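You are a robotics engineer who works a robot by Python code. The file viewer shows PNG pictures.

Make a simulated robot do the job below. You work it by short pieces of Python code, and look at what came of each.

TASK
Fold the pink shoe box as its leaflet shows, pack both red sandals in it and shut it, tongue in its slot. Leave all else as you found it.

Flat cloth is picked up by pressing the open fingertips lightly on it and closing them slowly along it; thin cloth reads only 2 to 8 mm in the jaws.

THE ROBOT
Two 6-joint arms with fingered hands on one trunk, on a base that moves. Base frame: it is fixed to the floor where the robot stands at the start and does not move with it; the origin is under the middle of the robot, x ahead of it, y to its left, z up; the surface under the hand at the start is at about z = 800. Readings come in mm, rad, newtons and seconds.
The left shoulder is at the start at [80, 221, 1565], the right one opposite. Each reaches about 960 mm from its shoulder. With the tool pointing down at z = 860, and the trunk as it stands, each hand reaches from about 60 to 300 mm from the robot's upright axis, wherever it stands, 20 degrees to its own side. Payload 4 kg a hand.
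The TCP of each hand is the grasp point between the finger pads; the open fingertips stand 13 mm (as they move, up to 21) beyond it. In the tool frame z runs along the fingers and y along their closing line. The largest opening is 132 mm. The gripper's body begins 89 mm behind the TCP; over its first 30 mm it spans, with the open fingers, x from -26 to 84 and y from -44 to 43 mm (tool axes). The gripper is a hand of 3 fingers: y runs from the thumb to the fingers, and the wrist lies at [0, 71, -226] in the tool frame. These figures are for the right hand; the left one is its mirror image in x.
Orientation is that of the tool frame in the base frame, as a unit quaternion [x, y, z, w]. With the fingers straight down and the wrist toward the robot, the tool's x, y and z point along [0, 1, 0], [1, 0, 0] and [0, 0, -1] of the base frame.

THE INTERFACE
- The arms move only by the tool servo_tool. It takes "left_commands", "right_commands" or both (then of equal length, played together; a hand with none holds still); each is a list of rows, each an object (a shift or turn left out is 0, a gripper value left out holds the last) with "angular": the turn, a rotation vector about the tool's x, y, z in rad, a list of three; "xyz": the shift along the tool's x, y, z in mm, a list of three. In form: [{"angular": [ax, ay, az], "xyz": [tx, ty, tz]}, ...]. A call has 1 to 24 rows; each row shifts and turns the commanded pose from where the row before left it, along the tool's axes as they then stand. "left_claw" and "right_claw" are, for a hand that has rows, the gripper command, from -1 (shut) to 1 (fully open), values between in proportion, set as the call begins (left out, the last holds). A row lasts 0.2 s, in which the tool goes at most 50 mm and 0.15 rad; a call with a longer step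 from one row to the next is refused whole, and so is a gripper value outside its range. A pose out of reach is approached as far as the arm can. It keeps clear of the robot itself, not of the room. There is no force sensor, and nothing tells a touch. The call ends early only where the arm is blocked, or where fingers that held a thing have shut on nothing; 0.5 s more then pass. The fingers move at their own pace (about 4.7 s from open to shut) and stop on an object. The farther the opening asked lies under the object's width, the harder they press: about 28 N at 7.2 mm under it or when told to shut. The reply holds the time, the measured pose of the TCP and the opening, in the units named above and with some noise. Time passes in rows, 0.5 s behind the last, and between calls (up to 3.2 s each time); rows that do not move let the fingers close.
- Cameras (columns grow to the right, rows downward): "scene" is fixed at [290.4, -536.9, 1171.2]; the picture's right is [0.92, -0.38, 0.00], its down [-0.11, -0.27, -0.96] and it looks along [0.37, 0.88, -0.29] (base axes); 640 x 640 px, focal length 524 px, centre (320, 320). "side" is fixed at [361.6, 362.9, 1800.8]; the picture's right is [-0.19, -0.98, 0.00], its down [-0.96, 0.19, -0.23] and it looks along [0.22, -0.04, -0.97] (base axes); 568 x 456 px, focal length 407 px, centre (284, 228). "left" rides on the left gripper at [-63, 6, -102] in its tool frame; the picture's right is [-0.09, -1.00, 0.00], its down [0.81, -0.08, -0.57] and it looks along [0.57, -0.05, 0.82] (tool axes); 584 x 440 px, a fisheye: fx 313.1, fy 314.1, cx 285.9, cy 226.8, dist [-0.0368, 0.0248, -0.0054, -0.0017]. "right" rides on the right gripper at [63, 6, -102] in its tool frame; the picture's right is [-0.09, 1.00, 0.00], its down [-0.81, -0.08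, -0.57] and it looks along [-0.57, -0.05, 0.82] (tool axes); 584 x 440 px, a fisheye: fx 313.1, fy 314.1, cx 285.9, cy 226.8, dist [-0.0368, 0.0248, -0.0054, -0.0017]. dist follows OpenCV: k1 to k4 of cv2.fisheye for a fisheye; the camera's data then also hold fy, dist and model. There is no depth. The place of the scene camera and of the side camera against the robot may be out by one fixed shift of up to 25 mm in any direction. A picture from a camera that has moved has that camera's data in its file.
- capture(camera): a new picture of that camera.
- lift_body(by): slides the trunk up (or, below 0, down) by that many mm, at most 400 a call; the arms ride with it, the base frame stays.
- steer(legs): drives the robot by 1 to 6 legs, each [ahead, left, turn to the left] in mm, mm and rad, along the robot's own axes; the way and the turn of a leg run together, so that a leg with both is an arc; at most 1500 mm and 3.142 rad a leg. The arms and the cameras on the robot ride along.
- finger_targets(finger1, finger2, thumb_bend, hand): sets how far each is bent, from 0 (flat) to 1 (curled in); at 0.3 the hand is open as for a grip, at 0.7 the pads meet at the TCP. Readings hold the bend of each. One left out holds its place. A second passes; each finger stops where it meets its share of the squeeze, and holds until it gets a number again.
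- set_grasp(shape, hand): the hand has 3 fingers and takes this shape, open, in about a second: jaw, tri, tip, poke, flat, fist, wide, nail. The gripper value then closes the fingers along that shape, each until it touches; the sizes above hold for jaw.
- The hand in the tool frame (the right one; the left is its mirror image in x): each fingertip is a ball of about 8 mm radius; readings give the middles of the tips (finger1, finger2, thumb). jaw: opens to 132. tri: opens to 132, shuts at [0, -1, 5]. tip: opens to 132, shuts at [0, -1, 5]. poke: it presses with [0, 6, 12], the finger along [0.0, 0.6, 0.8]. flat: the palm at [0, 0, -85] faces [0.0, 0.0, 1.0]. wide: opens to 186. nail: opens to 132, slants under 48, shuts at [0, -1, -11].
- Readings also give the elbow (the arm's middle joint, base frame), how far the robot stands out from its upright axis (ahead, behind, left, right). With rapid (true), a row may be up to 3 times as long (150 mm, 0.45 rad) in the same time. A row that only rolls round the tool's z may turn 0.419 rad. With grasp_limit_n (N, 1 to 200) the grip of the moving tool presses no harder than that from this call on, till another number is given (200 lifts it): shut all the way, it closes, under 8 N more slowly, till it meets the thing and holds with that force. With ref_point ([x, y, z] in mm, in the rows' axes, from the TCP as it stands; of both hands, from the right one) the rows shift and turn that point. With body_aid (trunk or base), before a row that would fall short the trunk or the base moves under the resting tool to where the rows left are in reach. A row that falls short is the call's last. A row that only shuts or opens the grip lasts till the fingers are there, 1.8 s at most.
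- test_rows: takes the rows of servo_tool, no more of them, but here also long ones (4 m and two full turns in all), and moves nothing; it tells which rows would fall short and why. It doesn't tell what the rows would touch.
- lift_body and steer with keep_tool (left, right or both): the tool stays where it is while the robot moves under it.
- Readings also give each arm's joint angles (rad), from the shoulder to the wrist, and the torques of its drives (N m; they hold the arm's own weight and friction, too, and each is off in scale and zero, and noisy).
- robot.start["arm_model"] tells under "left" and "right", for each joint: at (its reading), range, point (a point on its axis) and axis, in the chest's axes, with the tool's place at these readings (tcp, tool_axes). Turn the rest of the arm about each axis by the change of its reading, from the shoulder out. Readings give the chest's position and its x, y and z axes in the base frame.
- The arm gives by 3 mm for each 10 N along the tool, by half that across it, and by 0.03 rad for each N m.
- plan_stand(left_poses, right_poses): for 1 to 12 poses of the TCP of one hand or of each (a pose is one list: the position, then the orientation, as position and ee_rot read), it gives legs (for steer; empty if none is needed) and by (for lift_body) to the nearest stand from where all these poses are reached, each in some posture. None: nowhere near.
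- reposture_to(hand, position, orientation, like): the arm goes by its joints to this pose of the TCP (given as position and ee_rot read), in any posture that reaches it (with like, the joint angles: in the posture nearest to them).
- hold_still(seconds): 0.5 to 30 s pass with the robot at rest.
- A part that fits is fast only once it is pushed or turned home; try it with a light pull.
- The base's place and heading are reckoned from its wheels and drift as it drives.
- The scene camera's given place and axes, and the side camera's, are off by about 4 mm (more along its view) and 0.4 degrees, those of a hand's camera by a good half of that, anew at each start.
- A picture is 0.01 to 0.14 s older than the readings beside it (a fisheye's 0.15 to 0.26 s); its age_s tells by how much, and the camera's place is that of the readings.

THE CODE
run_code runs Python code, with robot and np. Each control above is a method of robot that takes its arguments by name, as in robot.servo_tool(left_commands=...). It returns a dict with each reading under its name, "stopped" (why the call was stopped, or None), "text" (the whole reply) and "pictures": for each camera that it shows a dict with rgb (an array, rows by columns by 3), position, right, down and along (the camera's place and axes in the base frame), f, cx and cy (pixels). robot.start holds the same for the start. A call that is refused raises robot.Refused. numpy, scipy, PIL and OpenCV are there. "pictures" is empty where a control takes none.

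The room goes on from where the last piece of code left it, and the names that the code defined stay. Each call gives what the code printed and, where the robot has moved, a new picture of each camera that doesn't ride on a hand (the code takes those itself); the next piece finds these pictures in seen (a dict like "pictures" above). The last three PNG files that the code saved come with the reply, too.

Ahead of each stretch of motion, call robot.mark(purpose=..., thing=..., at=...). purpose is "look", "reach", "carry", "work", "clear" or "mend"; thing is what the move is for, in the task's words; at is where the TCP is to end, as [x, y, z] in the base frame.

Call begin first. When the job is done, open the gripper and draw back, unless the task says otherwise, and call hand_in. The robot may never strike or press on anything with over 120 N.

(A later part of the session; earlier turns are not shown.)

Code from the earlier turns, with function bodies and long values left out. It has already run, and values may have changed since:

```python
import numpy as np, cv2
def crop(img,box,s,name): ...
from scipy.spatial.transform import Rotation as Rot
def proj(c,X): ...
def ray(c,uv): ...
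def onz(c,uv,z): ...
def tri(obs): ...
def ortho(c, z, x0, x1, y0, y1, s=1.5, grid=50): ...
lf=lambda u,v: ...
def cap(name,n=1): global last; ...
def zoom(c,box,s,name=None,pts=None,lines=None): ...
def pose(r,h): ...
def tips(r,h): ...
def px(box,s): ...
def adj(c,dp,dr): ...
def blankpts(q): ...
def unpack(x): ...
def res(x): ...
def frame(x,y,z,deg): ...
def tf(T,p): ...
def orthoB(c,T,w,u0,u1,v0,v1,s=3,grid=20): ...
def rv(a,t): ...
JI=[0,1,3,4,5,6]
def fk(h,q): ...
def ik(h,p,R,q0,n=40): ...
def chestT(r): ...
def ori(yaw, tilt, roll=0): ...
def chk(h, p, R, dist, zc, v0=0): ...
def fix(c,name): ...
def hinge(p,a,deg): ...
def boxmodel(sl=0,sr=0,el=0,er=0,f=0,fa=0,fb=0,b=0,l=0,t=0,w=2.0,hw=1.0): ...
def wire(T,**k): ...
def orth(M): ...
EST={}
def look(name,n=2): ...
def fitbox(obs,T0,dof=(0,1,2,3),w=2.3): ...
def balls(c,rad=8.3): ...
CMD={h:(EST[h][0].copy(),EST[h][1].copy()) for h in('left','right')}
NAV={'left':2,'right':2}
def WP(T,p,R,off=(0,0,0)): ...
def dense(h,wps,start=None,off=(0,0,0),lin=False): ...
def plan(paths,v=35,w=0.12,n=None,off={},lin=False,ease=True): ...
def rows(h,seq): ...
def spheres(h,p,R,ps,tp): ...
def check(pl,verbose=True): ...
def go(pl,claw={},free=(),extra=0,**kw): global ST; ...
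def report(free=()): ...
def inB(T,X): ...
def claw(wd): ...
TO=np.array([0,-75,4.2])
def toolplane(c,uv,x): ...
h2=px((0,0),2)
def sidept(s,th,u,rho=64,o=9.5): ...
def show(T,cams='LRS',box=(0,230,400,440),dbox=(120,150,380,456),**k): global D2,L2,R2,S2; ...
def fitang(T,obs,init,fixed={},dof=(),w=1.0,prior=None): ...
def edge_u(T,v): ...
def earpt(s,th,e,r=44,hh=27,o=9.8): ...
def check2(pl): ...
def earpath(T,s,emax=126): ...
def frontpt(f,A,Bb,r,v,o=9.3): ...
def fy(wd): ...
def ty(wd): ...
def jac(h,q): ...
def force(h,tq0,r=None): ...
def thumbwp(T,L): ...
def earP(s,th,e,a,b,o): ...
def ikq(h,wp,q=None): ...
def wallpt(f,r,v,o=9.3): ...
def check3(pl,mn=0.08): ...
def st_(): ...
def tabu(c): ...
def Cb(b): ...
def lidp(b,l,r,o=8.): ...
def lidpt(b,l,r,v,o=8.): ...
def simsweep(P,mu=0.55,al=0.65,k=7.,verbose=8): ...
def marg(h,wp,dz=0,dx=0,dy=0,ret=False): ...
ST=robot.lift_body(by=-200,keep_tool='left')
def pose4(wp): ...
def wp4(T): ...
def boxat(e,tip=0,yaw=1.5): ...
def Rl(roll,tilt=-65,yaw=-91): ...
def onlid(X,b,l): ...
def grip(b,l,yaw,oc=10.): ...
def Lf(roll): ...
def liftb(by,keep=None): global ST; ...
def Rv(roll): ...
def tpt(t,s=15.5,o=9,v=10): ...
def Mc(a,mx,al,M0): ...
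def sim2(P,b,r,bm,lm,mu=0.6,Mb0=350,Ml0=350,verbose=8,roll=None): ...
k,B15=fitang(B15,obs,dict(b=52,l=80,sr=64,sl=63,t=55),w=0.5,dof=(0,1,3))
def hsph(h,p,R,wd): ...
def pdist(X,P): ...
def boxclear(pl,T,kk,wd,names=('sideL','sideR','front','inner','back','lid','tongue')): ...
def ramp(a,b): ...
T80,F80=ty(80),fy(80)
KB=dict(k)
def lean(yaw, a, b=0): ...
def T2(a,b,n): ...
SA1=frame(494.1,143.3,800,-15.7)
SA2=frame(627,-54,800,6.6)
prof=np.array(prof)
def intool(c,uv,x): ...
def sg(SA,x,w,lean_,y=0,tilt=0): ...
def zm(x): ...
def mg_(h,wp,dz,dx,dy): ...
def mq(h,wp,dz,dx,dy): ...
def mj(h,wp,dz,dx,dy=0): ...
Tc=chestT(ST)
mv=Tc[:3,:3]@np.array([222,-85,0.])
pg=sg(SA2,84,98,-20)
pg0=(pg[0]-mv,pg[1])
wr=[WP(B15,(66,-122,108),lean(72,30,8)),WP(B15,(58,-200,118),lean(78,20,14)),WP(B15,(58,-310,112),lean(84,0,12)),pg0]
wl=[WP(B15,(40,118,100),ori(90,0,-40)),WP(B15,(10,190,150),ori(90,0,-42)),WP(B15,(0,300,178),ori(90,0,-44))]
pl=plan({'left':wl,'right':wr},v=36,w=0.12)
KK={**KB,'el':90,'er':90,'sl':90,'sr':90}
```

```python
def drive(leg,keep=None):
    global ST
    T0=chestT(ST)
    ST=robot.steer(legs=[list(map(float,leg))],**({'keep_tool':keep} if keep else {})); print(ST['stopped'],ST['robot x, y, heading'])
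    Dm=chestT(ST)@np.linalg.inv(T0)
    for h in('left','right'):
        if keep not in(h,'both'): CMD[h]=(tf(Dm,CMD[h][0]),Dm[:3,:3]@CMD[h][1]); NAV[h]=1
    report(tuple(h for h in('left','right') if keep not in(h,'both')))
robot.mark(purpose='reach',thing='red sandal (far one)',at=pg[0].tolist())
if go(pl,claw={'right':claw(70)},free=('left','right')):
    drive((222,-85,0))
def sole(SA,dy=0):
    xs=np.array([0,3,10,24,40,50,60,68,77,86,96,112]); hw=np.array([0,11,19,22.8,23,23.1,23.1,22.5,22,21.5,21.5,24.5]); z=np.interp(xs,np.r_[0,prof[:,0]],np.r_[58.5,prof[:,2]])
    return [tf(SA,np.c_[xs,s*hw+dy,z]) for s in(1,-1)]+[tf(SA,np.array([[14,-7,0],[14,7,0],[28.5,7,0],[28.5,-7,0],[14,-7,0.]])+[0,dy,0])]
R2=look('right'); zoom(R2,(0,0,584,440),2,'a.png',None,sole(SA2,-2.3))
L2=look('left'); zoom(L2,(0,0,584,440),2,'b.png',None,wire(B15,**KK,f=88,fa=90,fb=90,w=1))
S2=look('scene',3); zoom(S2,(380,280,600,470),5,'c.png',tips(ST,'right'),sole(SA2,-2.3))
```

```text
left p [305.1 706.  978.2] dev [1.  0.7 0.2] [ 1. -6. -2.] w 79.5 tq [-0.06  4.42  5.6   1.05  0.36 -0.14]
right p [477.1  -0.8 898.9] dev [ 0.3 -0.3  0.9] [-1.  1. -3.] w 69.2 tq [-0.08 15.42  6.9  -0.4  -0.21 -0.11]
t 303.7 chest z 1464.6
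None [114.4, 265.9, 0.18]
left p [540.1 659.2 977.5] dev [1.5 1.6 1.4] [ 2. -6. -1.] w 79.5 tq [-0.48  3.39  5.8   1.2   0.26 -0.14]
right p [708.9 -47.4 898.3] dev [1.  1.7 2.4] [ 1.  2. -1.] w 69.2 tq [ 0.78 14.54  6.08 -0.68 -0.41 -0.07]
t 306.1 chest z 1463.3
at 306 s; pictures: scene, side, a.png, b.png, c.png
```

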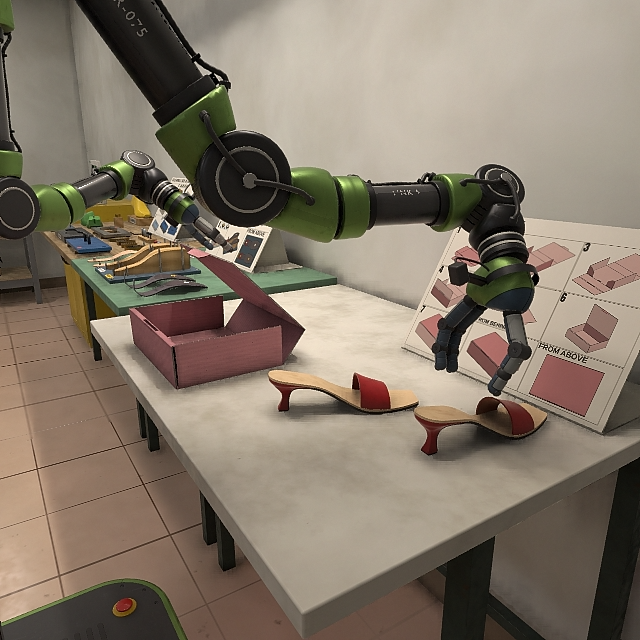

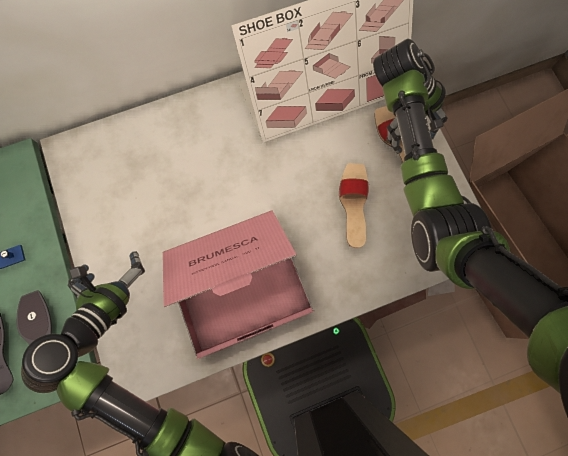

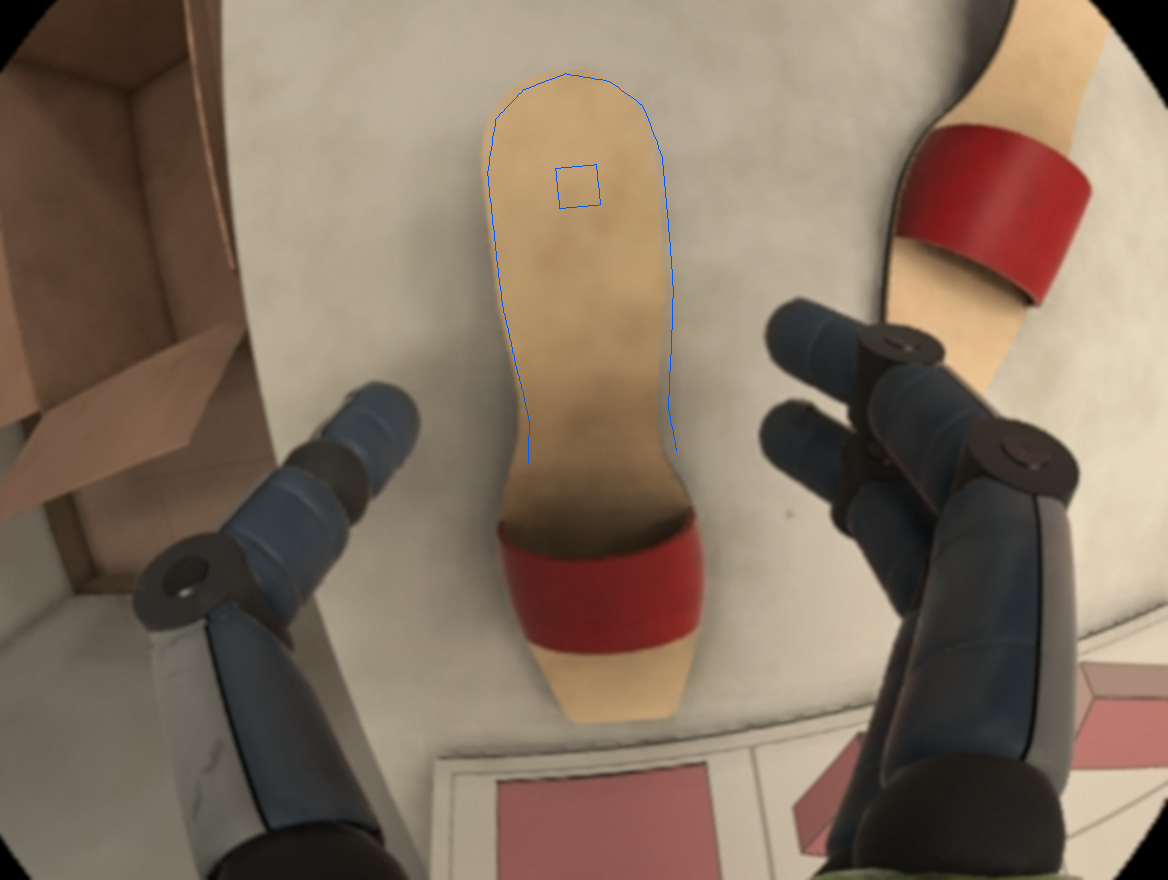

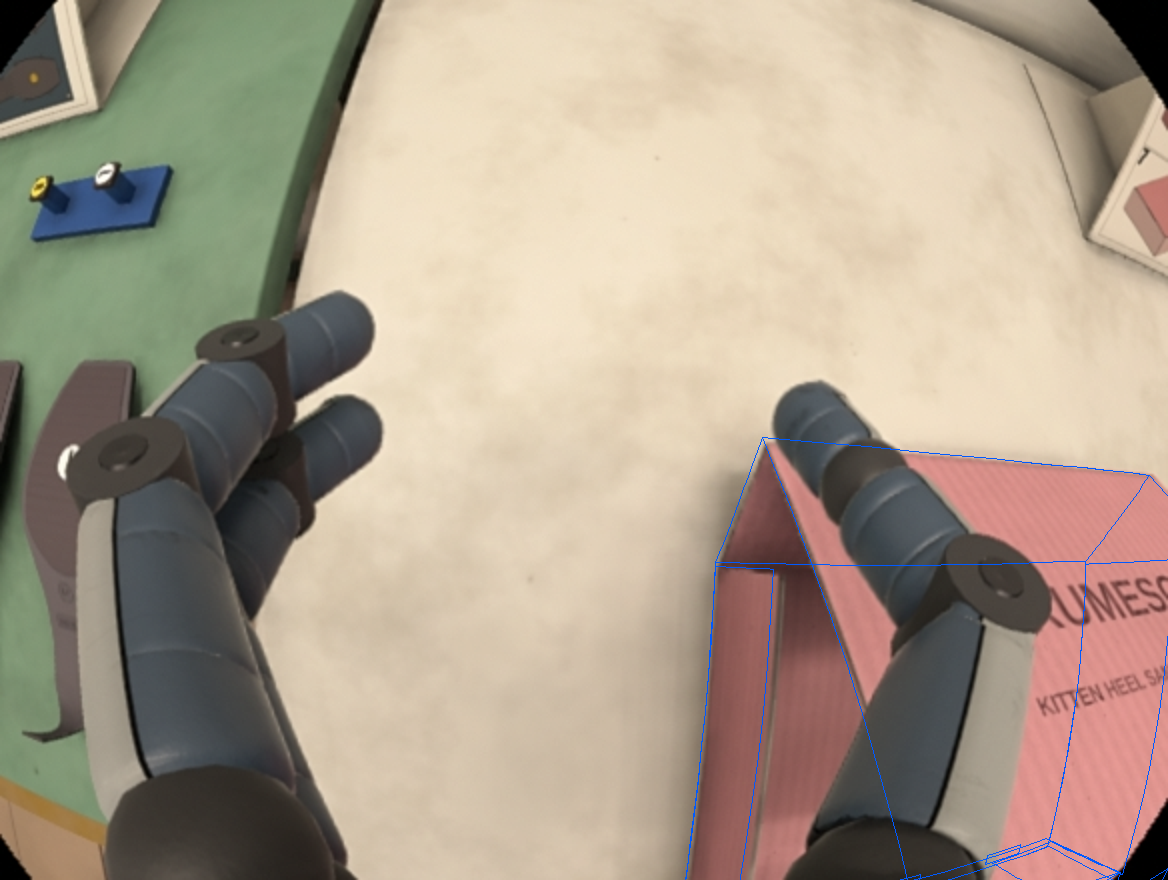

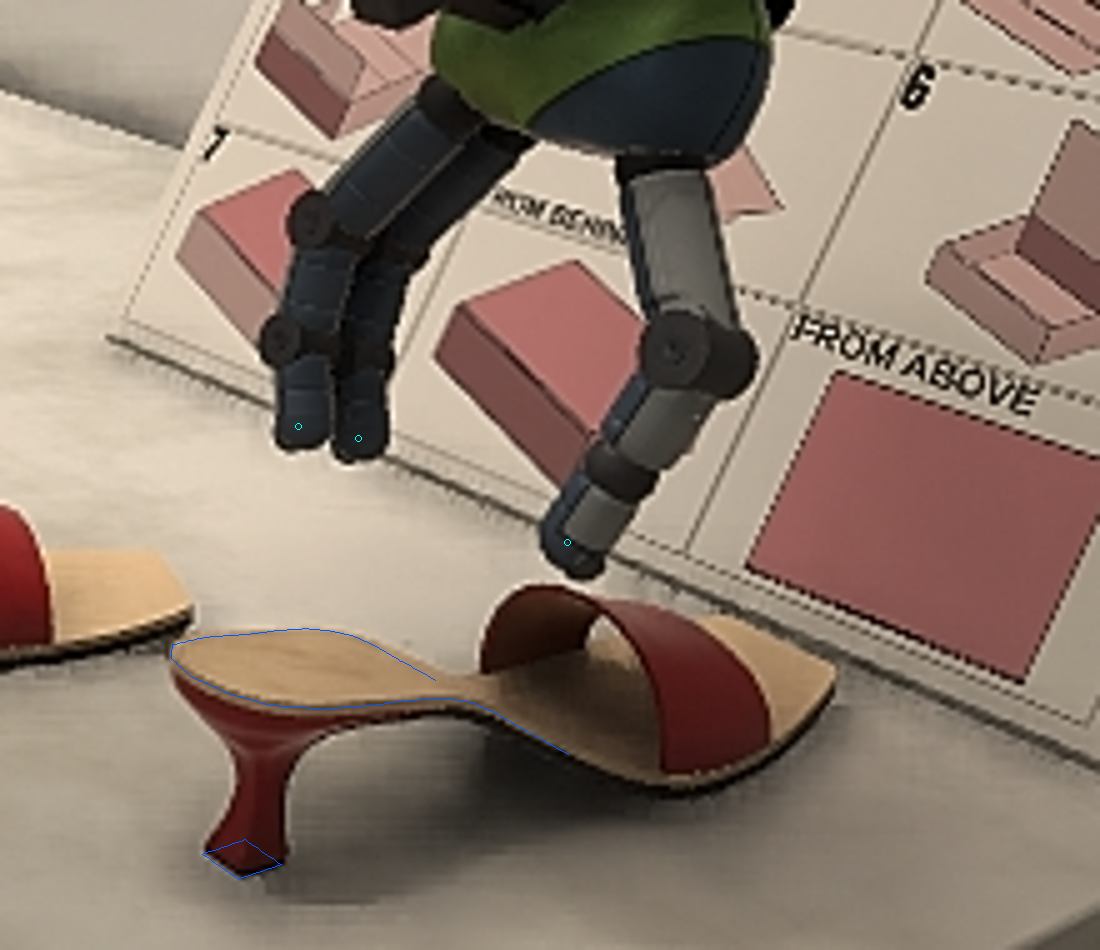

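```python
p5=px((380,280,600,470),5)
def curve(P,n=300):
    P=np.array(P,float); s=np.linspace(0,len(P)-1,n); return np.c_[np.interp(s,range(len(P)),P[:,0]),np.interp(s,range(len(P)),P[:,1])]
ne=curve([(172,655),(190,680),(230,697),(280,707),(330,708),(380,703),(430,699),(465,700),(500,715),(550,742),(600,764),(650,779)])
fe=curve([(200,633),(260,630),(310,628),(350,634),(385,650),(420,668),(450,675),(480,673)])
for E,P in((ne,[(481,150),(484,200),(492,260),(500,305),(510,355),(514,380),(517,400),(519,430),(512,470)]),(fe,[(659,150),(668,220),(672,290),(667,350),(663,375),(660,400),(662,440),(675,470)])):
    for uv in P:
        b=min((tri([(S2,p5(*s)),(R2,h2(*uv))]) for s in E),key=lambda t:t[1][0]); X=inB(SA2,b[0]); print(X.round(1),round(np.interp(X[0],prof[:,0],prof[:,2]),1))
    print()
print(inB(SA2,tips(ST,'right')))
print(inB(SA2,tri([(S2,p5(302,423)),(R2,h2(805,337))])[0]),inB(SA2,tri([(S2,p5(360,436)),(R2,h2(796,437))])[0]),inB(SA2,tri([(S2,p5(570,538)),(R2,h2(378,423))])[0]))
```

```text
[ 17.9 -26.   55.9] 54.7
[ 31.  -26.7  53.1] 52.1
[ 47.2 -26.6  50.1] 49.3
[ 59.5 -26.   47.4] 47.2
[ 73.9 -25.5  42.7] 42.4
[ 81.6 -25.7  38.3] 38.2
[ 88.1 -26.   34.3] 34.1
[ 98.8 -27.4  27.2] 26.7
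[114.  -32.7  18.2] 16.7

[22.5 19.6 55.5] 53.7
[40.9 20.5 51.3] 50.2
[59.6 20.5 47.5] 47.1
[76.4 18.5 41.6] 41.4
[84.1 17.3 37. ] 36.7
[92.3 16.4 31.9] 31.2
[106.5  17.   24.1] 21.4
[118.6  21.3  18.2] 14.5

[[ 69.11  38.92  97.68]
 [ 92.27  39.4   89.38]
 [ 80.27 -46.64  94.47]]
[69.98 39.39 98.54] [92.15 39.76 90.07] [ 80.03 -47.22  95.89]
at 306 s; pictures: none, as the robot has not moved
```

```python
TM=np.array([0,-0.4,4.7])
def sg2(SA,x,y,w,lean_,yaw=0): return WP(SA,(x,y,w),Rot.from_euler('y',lean_,degrees=True).as_matrix()@ori(90+yaw,0,0),TM)
G2=sg2(SA2,84,-4.3,32.3,28,-4)
pl=plan({'right':[sg2(SA2,87,-4.3,55,26,-4),G2]},v=16)
cl=check3(pl)
if cl>30:
    robot.mark(purpose='reach',thing='red sandal (far one)',at=G2[0].tolist())
    go(pl,claw={'right':claw(58)},free=('right',))
    R2=look('right',3); zoom(R2,(140,80,440,300),4,'a.png',None,sole(SA2,-3.3))
    S2=look('scene',4); zoom(S2,(400,340,560,465),8,'b.png',tips(ST,'right'))
    print(inB(SA2,tips(ST,'right')),inB(SA2,EST['right'][0]+EST['right'][1]@TM))
```

```text
right n 6 margin [1.65 1.32 0.16 2.09 0.28 1.1 ] err 0.003 dq 0.18 end [ 0.21  0.84  0.2  -0.77 -1.49 -1.59]
arm-arm clearance 377 at row 0 (np.int64(22), np.int64(22))
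every row is in reach
left p [537.6 659.1 977.4] dev [-1.8  0.7  0.6] [-1. -3.  1.] w 79.5 tq [-0.48  4.01  5.65  1.04  0.33 -0.14]
right p [713.8 -46.2 836.9] dev [0.7 1.8 0.5] [ 1. -4. -0.] w 57.4 tq [ 0.66 18.01  5.1  -0.6  -0.55 -0.17]
t 308.0 chest z 1464.3
[[ 76.67  35.51  36.77]
 [ 97.13  32.37  25.54]
 [ 82.73 -39.33  34.34]] [85.3  -3.36 33.19]
at 308 s; pictures: scene, side, a.png, b.png
```

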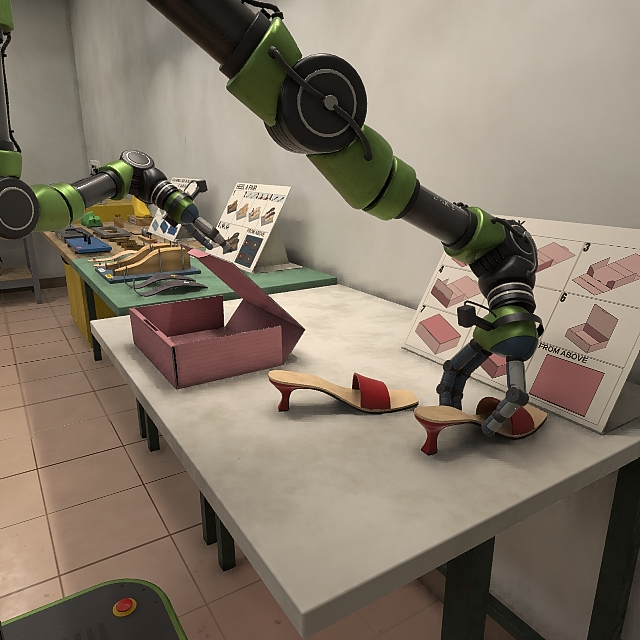

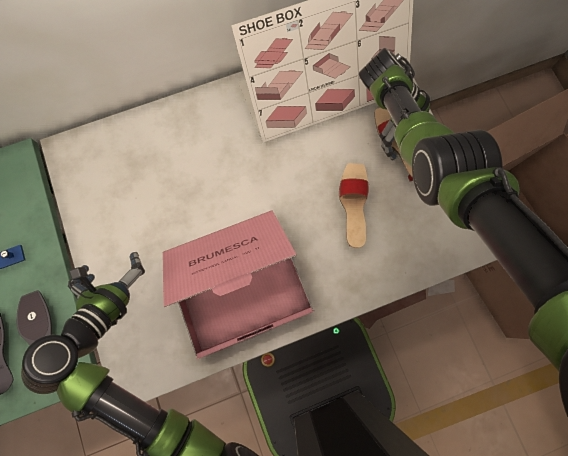

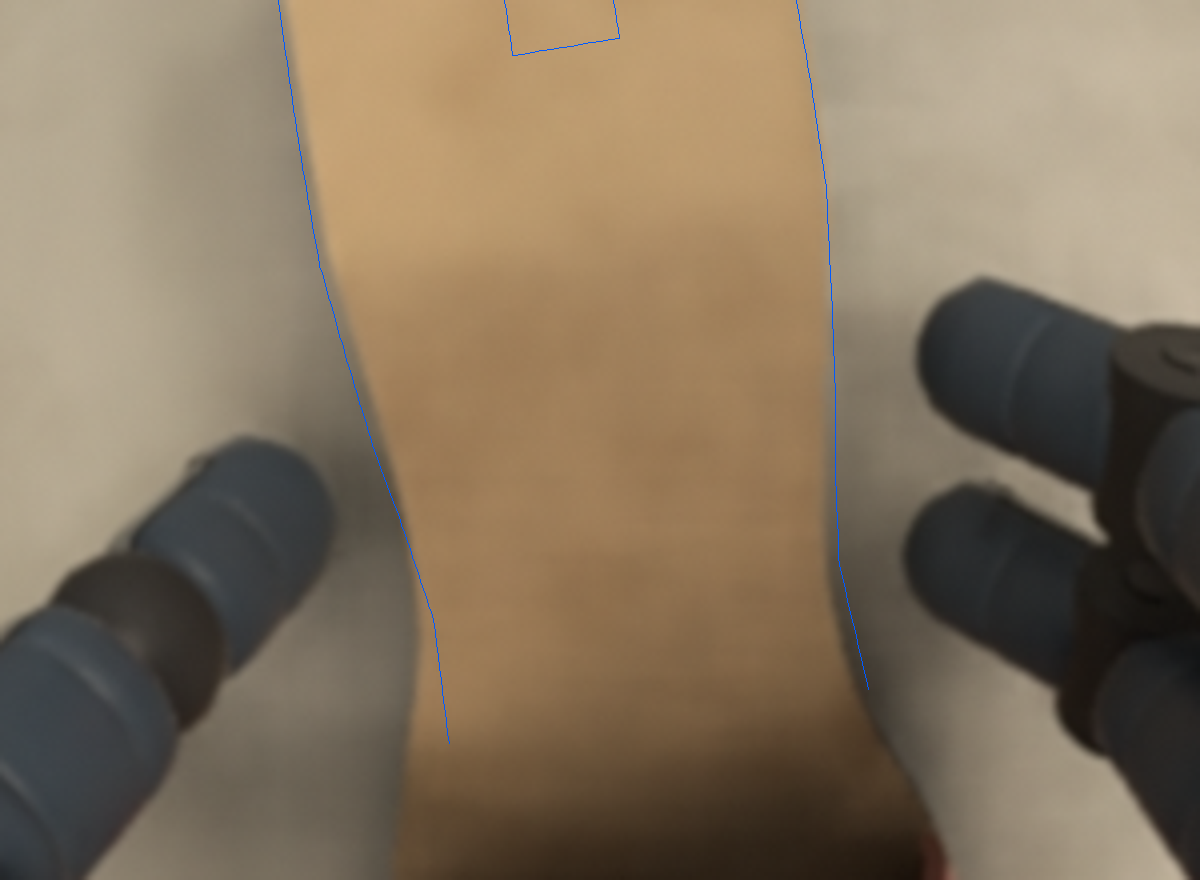

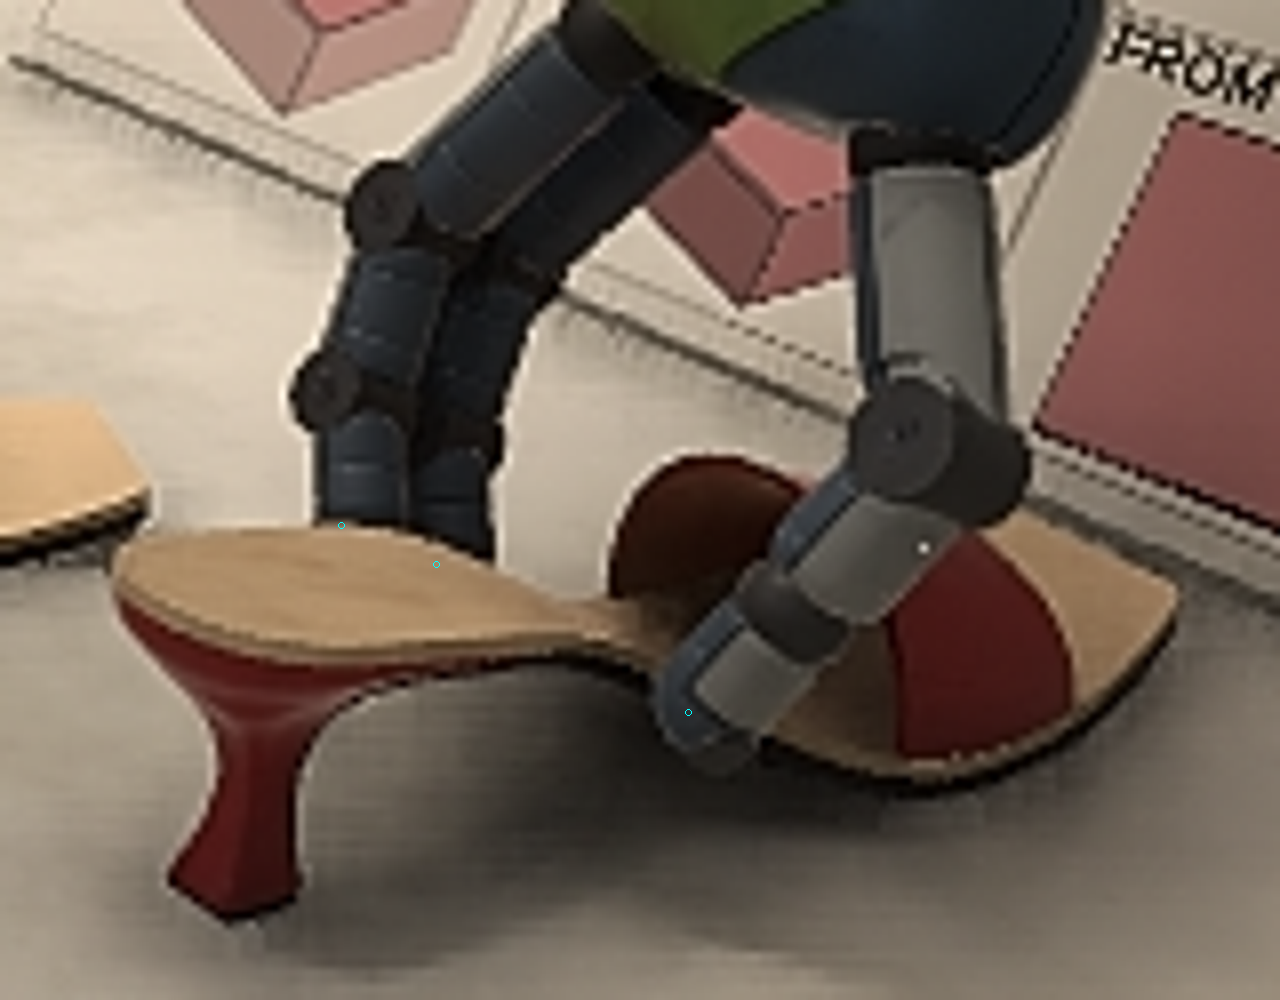

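```python
p4=px((140,80,440,300),4); p_,R_=EST['right']
for E,P in((ne,[(284,0),(305,130),(330,250),(358,340),(386,450),(406,540),(418,630),(410,760)]),(fe,[(795,0),(815,110),(827,230),(826,330),(823,440),(826,560),(845,660)])):
    for uv in P:
        b=min((tri([(S2,p5(*s)),(R2,p4(*uv))]) for s in E),key=lambda t:t[1][0]); X=inB(SA2,b[0]); print(X.round(1),round(np.interp(X[0],prof[:,0],prof[:,2]),1),'tool',(R_.T@(b[0]-p_)).round(1))
    print()
print(ST['right_fingertips'])
```

```text
[ 35.2 -25.5  51.8] 51.3 tool [ 51.4 -26.2  11.6]
[ 47.6 -25.6  49.6] 49.3 tool [ 39.3 -25.4   7.8]
[ 58.8 -25.3  47.2] 47.3 tool [ 28.4 -24.4   4.6]
[ 67.2 -24.4  44.6] 45.0 tool [ 19.8 -22.9   3.1]
[ 77.7 -24.3  40.4] 40.7 tool [  8.6 -22.    1.9]
[ 86.7 -24.8  35.3] 35.1 tool [ -1.8 -21.8   2.2]
[ 96.8 -26.7  28.6] 28.0 tool [-13.9 -22.8   3.5]
[113.3 -32.7  18.7] 17.1 tool [-33.5 -27.4   4.5]

[43.5 19.4 51.4] 49.9 tool [47.  19.1  8.1]
[53.3 19.7 49.2] 48.3 tool [37.3 20.   5.4]
[63.9 19.3 46.5] 45.9 tool [26.7 20.4  2.9]
[72.6 18.2 43.7] 42.9 tool [17.6 20.   1.3]
[82.6 17.1 37.9] 37.6 tool [ 6.  19.7  1.7]
[95.  16.8 30.1] 29.3 tool [-8.6 20.4  2.9]
[107.   18.2  23.6] 21.1 tool [-22.1  22.8   3.1]

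[[11.8, 37.0, 5.0], [-11.7, 35.5, 5.4], [0.1, -37.2, 4.3]]
at 308 s; pictures: none, as the robot has not moved
```

```python
p,R=CMD['right']; g=(p+R@[0,-0.5,1.8],R)
robot.mark(purpose='reach',thing='red sandal (far one)',at=g[0].tolist())
go({'right':[g]*5},claw={'right':-1})
print(ST['right_fingertips'],ST['right_bend']); TQ0=np.array(ST['right_joint torques'])[JI]
R2=look('right',2); zoom(R2,(0,0,584,440),2,'c.png')
if 36<ST['right_grip_width']<47:
    up=(g[0]+[0,0,14],g[1])
    robot.mark(purpose='carry',thing='red sandal (far one)',at=up[0].tolist())
    go(plan({'right':[up]},n=3))
    print(ST['right_fingertips'],force('right',TQ0))
RA=look('right',3); zoom(RA,(0,0,584,440),2,'a.png')
S2=look('scene',4); zoom(S2,(400,340,560,465),8,'b.png',tips(ST,'right'))
```

```text
left p [537.6 659.1 977.5] dev [-1.8  0.7  0.7] [-1. -5. -1.] w 79.5 tq [-0.55  3.92  6.25  1.05  0.38 -0.13]
right p [711.3 -47.7 837.1] dev [-1.2  0.3  2.1] [ 2. -3. -1.] w 41.1 tq [ 0.14 18.46  5.74 -0.57 -0.69 -0.1 ]
t 309.7 chest z 1464.3
[[12.1, 27.5, 5.4], [-12.3, 27.4, 4.7], [0.6, -28.4, 3.5]] [0.58, 0.58, 0.57]
left p [537.7 659.1 977.5] dev [-1.7  0.7  0.7] [-1. -3. -1.] w 79.5 tq [-0.23  3.77  5.7   0.94  0.33 -0.09]
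right p [711.3 -47.5 850.2] dev [-1.2  0.5  1.2] [-0. -0. -2.] w 41.1 tq [ 0.77 17.88  5.12 -0.72 -0.83 -0.02]
t 311.4 chest z 1464.3
[[12.1, 27.5, 5.4], [-12.3, 29.0, 4.9], [0.6, -28.4, 3.5]] [-1.12 -0.75 -0.61]
at 311 s; pictures: scene, side, c.png, a.png, b.png
```

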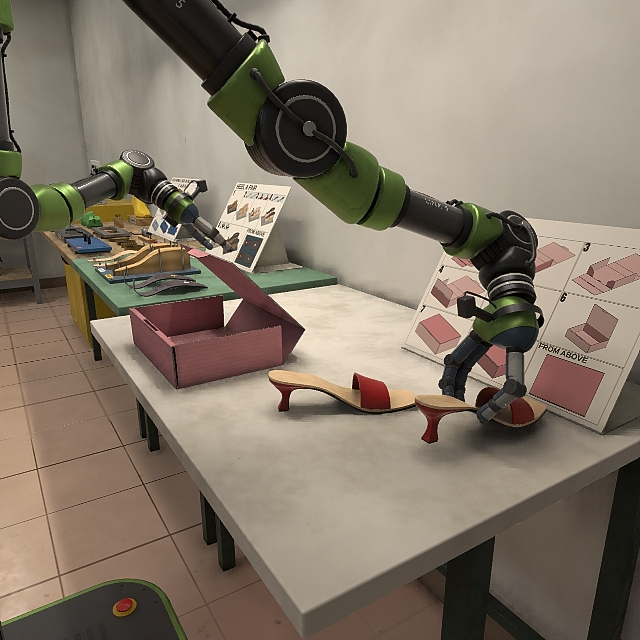

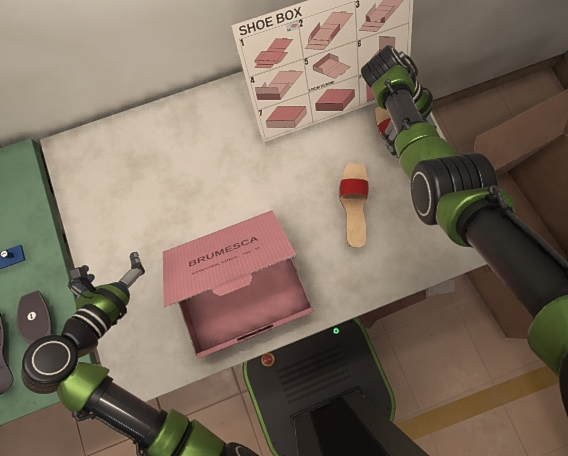

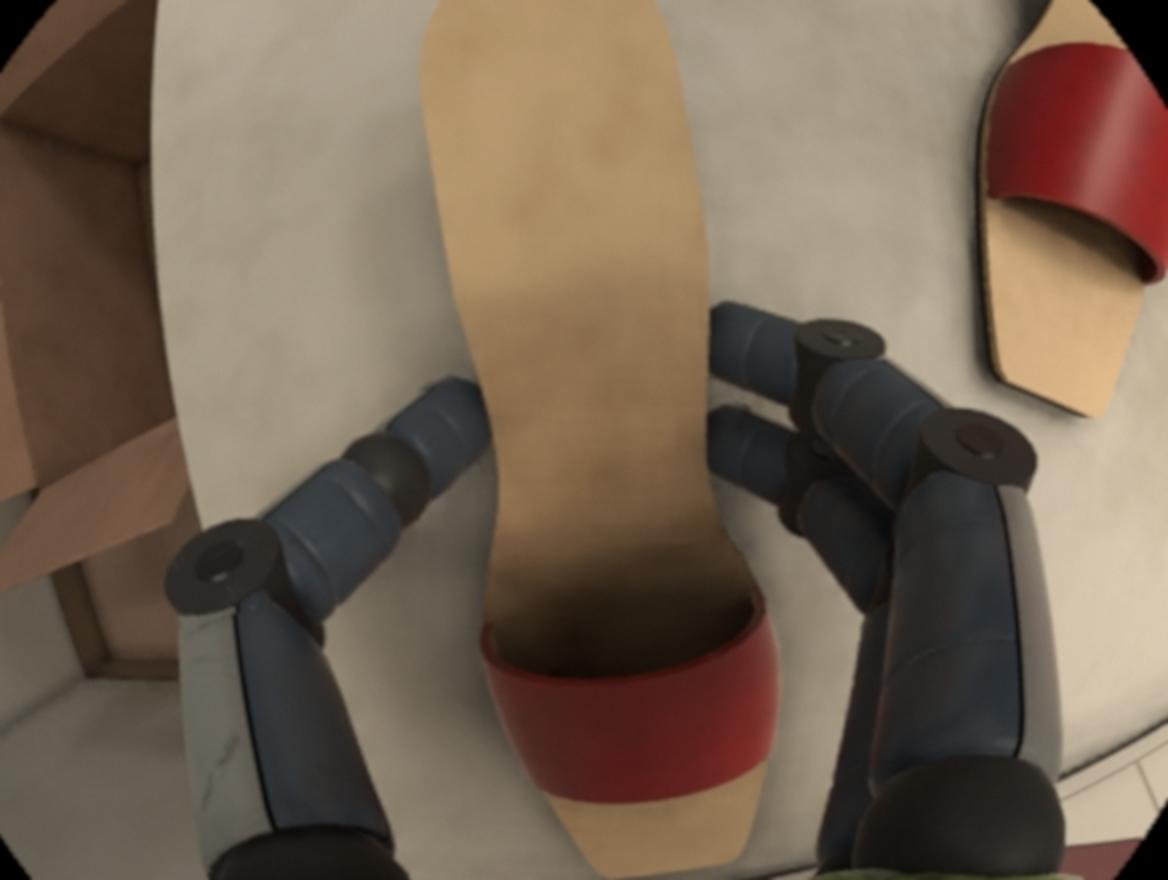

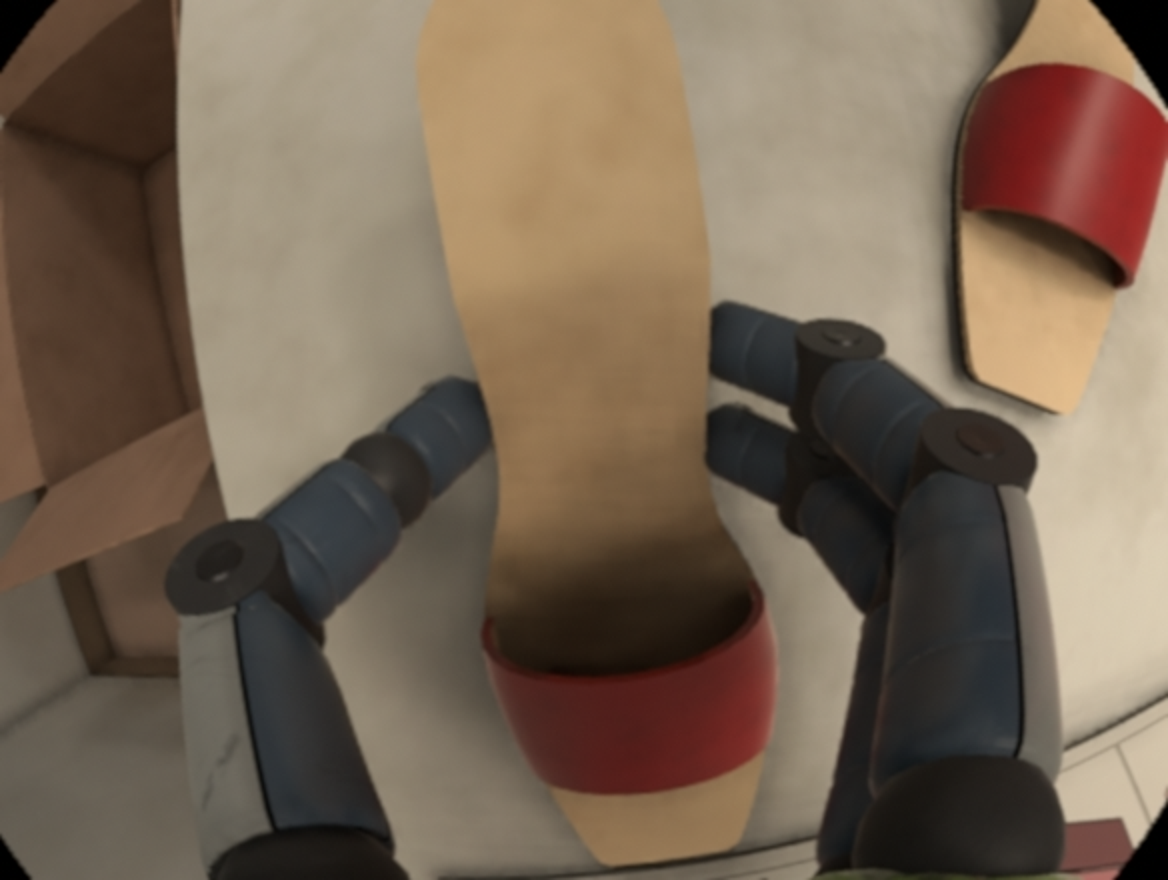

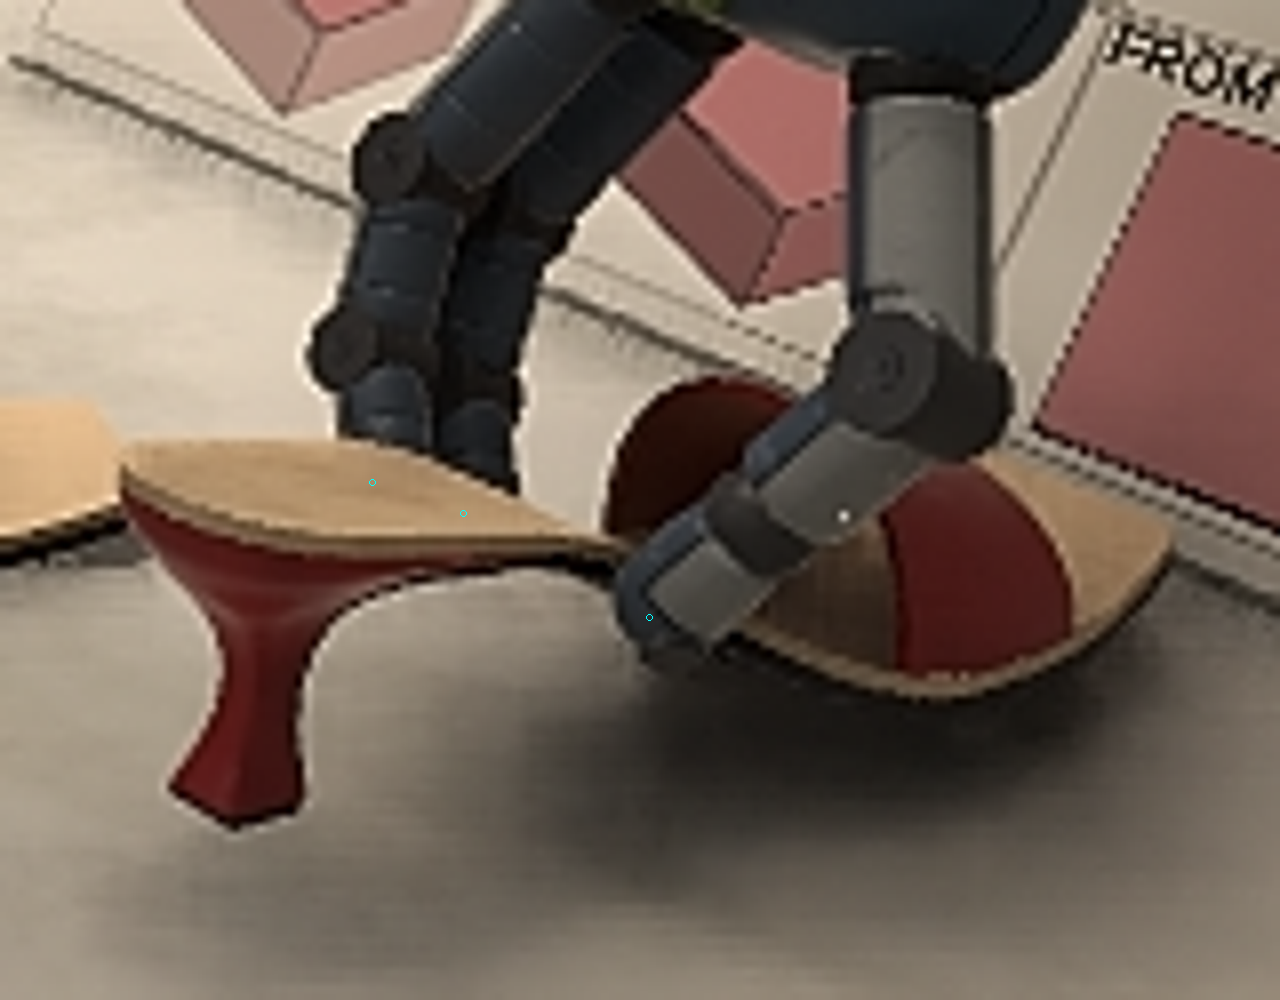

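```python
ST=robot.hold_still(seconds=1.0); print(ST['time'],ST['right_grip_width'],ST['right_fingertips'])
RB=look('right',3); zoom(RB,(0,0,584,440),2,'a.png')
def redge(c):
    a=c['rgb'].astype(float); r=(a[...,0]-a[...,1])/(a[...,0]+a[...,1]+1); col=r[360:430,300:325].mean(1); i=np.argmin(np.diff(col)); w=-np.diff(col)[i-3:i+4]; return 360+i+0.5+(w*np.arange(-3,4)).sum()/w.sum()
print(redge(R2),redge(RA),redge(RB))
```

```text
312.4 41.1 [[12.1, 27.5, 5.4], [-12.5, 28.1, 4.9], [0.6, -28.4, 3.5]]
400.5998311398606 396.281209243701 396.4126633298937
at 312 s; pictures: scene, side, a.png
```

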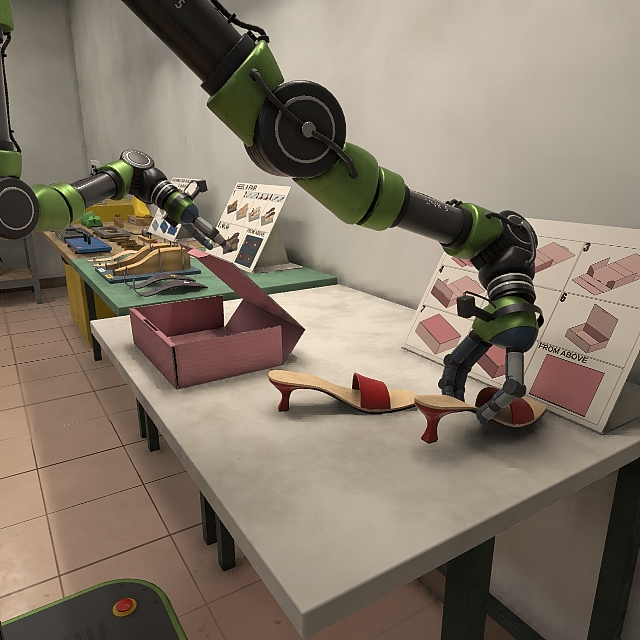

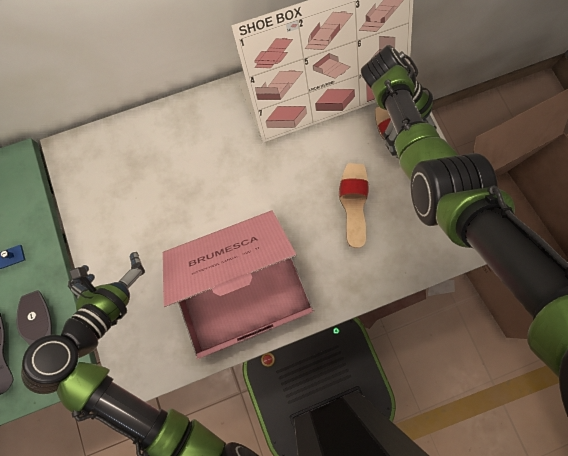

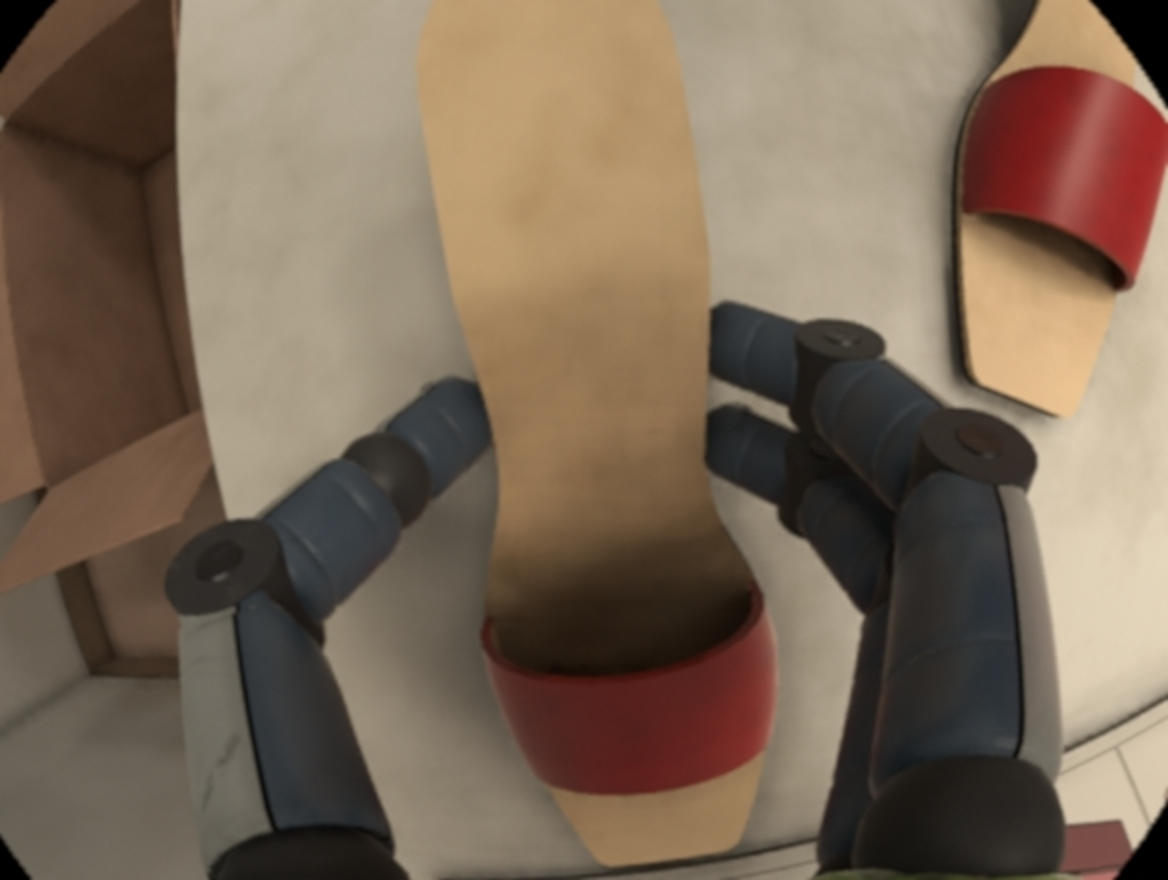

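```python
def T4(wp): T=np.eye(4); T[:3,3]=wp[0]; T[:3,:3]=wp[1]; return T
def rotabout(p,ax,deg):
    T=np.eye(4); T[:3,:3]=Rot.from_euler(ax,deg,degrees=True).as_matrix(); T[:3,3]=np.array(p)-T[:3,:3]@np.array(p,float); return T
SA2c=SA2@frame(0,-2.6,0,0)
Tg=T4((np.array([711.3,-47.6,836.9]),CMD['right'][1]))
HS=np.linalg.inv(Tg)@SA2c@rotabout((85,0,32),'y',1.8)
def cloud(s):  # s=+1: forefoot to the left (sandal 1), -1: to the right
    xs=np.array([0,3,10,24,40,60,77,96,112,127,138,160,183,210,229.]); z=np.array([58.5,58,56.4,53.3,50.3,47.2,41.3,28.8,18,10.3,8,7,7,9,11])
    a=np.array([0,11,19,22.8,23,23,22,23,28,35,38,38,35,28,20.]); b=np.array([0,11,19,22.8,23,23,22,20,21,25.4,30,33,32,26,20.])
    P=[]
    for x in np.arange(0,230,5.):
        zz=np.interp(x,xs,z)
        for y in(s*np.interp(x,xs,a),-s*np.interp(x,xs,b),0): P+=[(x,y,zz),(x,y,zz-6.5)]
    for x,hh in((136,44),(158,38),(181,32)):
        for t in np.linspace(0,np.pi,11): P.append((x,s*3+36.5*np.cos(t),8+hh*np.sin(t)))
    for x in(14,28.5):
        for y in(-7,7): P+=[(x,y,0),(x,y,20),(x,y,35)]
    return np.array(P)
CL1,CL2=cloud(1),cloud(-1)
def SW(T,u,v,w,hd,pitch=0,roll=0):  # sandal's grasp station (x=85) at (u,v), sole's underside at height w
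    M=T@frame(u,v,w,hd)@frame(-85,0,0,0)@rotabout((85,0,32),'y',pitch)@rotabout((85,0,32),'x',roll)@np.linalg.inv(HS); return (M[:3,3],M[:3,:3])
def sclear(seq,T,kk,CL,other=None):
    M=boxmodel(w=1,**{**dict(f=88,fa=90,fb=90),**kk}); o=[]
    for wp in seq:
        Xw=tf(T4(wp)@HS,CL); X=inB(T,Xw); ds={n:pdist(X,M[n]).min()-1 for n in('sideL','sideR','front','inner','back','lid','tongue','base')}
        if other is not None: ds['oth']=np.linalg.norm(Xw[:,None]-other[None],axis=2).min()
        n=min(ds,key=ds.get); o.append('%d%s'%(ds[n],n[0]+n[-1]))
    print('sandal',' '.join(o))
zoom(RB,(0,0,584,440),2,'a.png',tf(T4(EST['right'])@HS,CL2))
print(inB(B15,tf(T4(CMD['right'])@HS,[85,0,0])))
for nm,w in(('high',SW(B15,60,-30,92,90)),('mid',SW(B15,90,-30,40,90)),('low',SW(B15,146,-30,3,90)),('a',SW(B15,130,-380,90,15)),('b',SW(B15,90,-290,92,45)),('c',SW(B15,60,-180,92,75))):
    print(nm,marg('right',w,0,-122,115))
for nm,w in(('a',SW(B15,130,-380,90,15,-20,10)),('b',SW(B15,90,-290,92,45,-12,0)),('lift',SW(B15,262,-490,88,10,-4))):
    print(nm,marg('right',w,0,*((0,0) if nm=='lift' else(-122,115))))
```

```text
[ 277.5  -509.82   12.13]
high  0.46/5
mid  0.55/5
low  0.61/5
a  0.27/4
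b  0.40/4
c  0.40/5
a  0.40/4
b  0.50/4
lift  0.25/4
at 312 s; pictures: a.png
```

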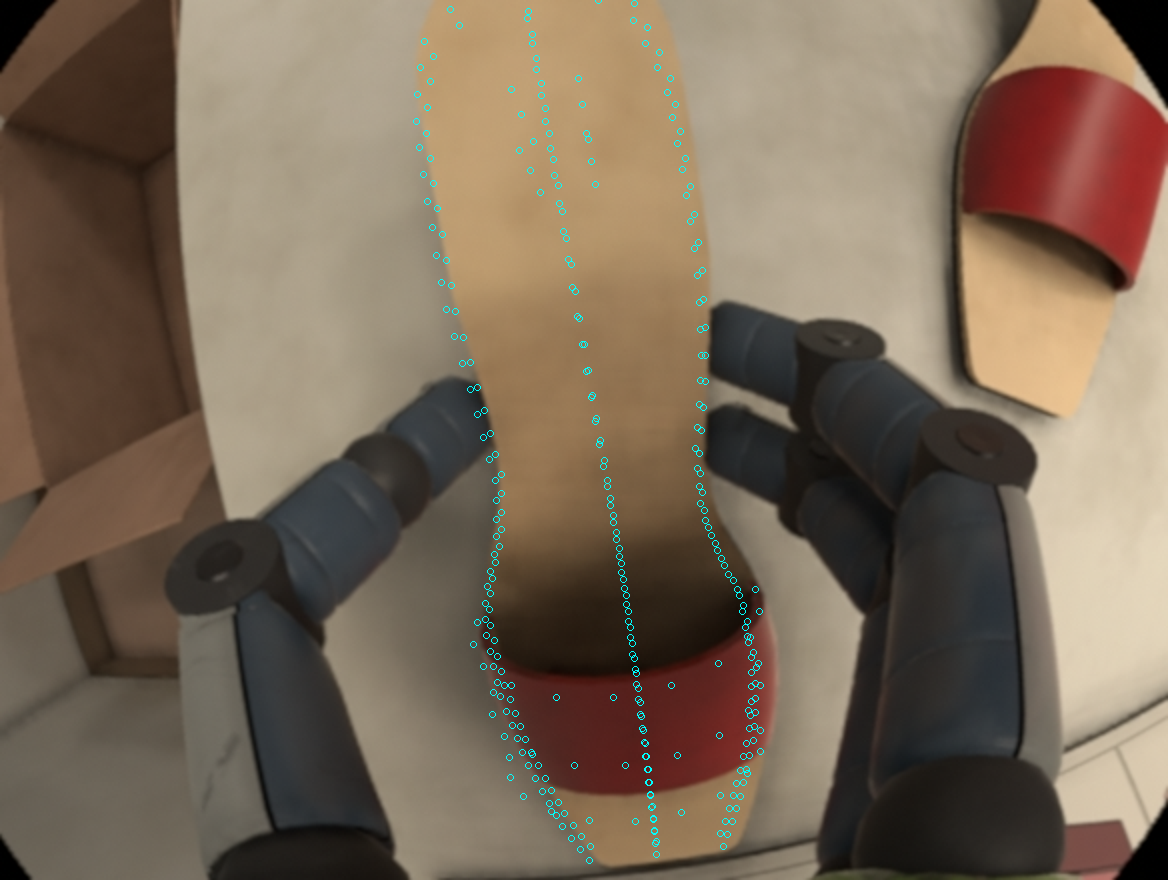

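```python
HS=HS@frame(0,2.0,0,0)@rotabout((85,0,0),'z',0.7)
pl=plan({'right':[SW(B15,274,-506,45,0,0),SW(B15,256,-484,88,14,-3)]},v=20,w=0.1)
cl=check3(pl); OTH=tf(SA1,CL1); sclear(pl['right'],B15,KK,CL2,OTH)
if cl>30:
    robot.mark(purpose='carry',thing='red sandal (far one)',at=SW(B15,146,-30,3,90)[0].tolist())
    if go(pl):
        drive((-122,115,0))
        R2=look('right'); print(redge(R2)); zoom(R2,(0,0,584,440),2,'a.png',None,sole(SA1))
        L2=look('left'); zoom(L2,(0,0,584,440),2,'b.png',None,wire(B15,**KK,f=88,fa=90,fb=90,w=1))
        S2=look('scene',3); zoom(S2,(0,200,480,440),3,'c.png',np.r_[tips(ST,'right'),tips(ST,'left')],wire(B15,**KK,f=88,fa=90,fb=90,w=1))
```

```text
right n 6 margin [1.65 1.5  0.57 2.04 0.26 0.86] err 0.000 dq 0.21 end [ 0.15  0.36  1.33 -0.82 -1.74 -2.15]
arm-arm clearance 338 at row 5 (np.int64(22), np.int64(22))
every row is in reach
sandal 86oh 89oh 91oh 91oh 92oh 92oh
left p [537.8 659.2 977.3] dev [-1.6  0.8  0.5] [-1. -3. -1.] w 79.5 tq [-0.75  4.28  6.02  1.03  0.28 -0.08]
right p [685.  -30.  926.8] dev [-1.7 -1.7  2. ] [-2. -1. -1.] w 39.9 tq [ 0.39 14.9   7.28 -0.66 -0.31 -0.03]
t 314.1 chest z 1464.3
None [-24.4, 351.3, 0.178]
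left p [396.1 749.8 977.3] dev [-2.2  2.3 -0.1] [-1. -4. -1.] w 79.5 tq [ 0.14  3.6   5.77  1.05  0.23 -0.12]
right p [549.4  59.7 927.5] dev [ 0.9 -1.7  2.4] [-4.  3. -2.] w 39.9 tq [ 0.33 13.85  6.61 -0.68 -0.33 -0.08]
t 316.4 chest z 1465.0
378.8037641265337
at 316 s; pictures: scene, side, a.png, b.png, c.png
```

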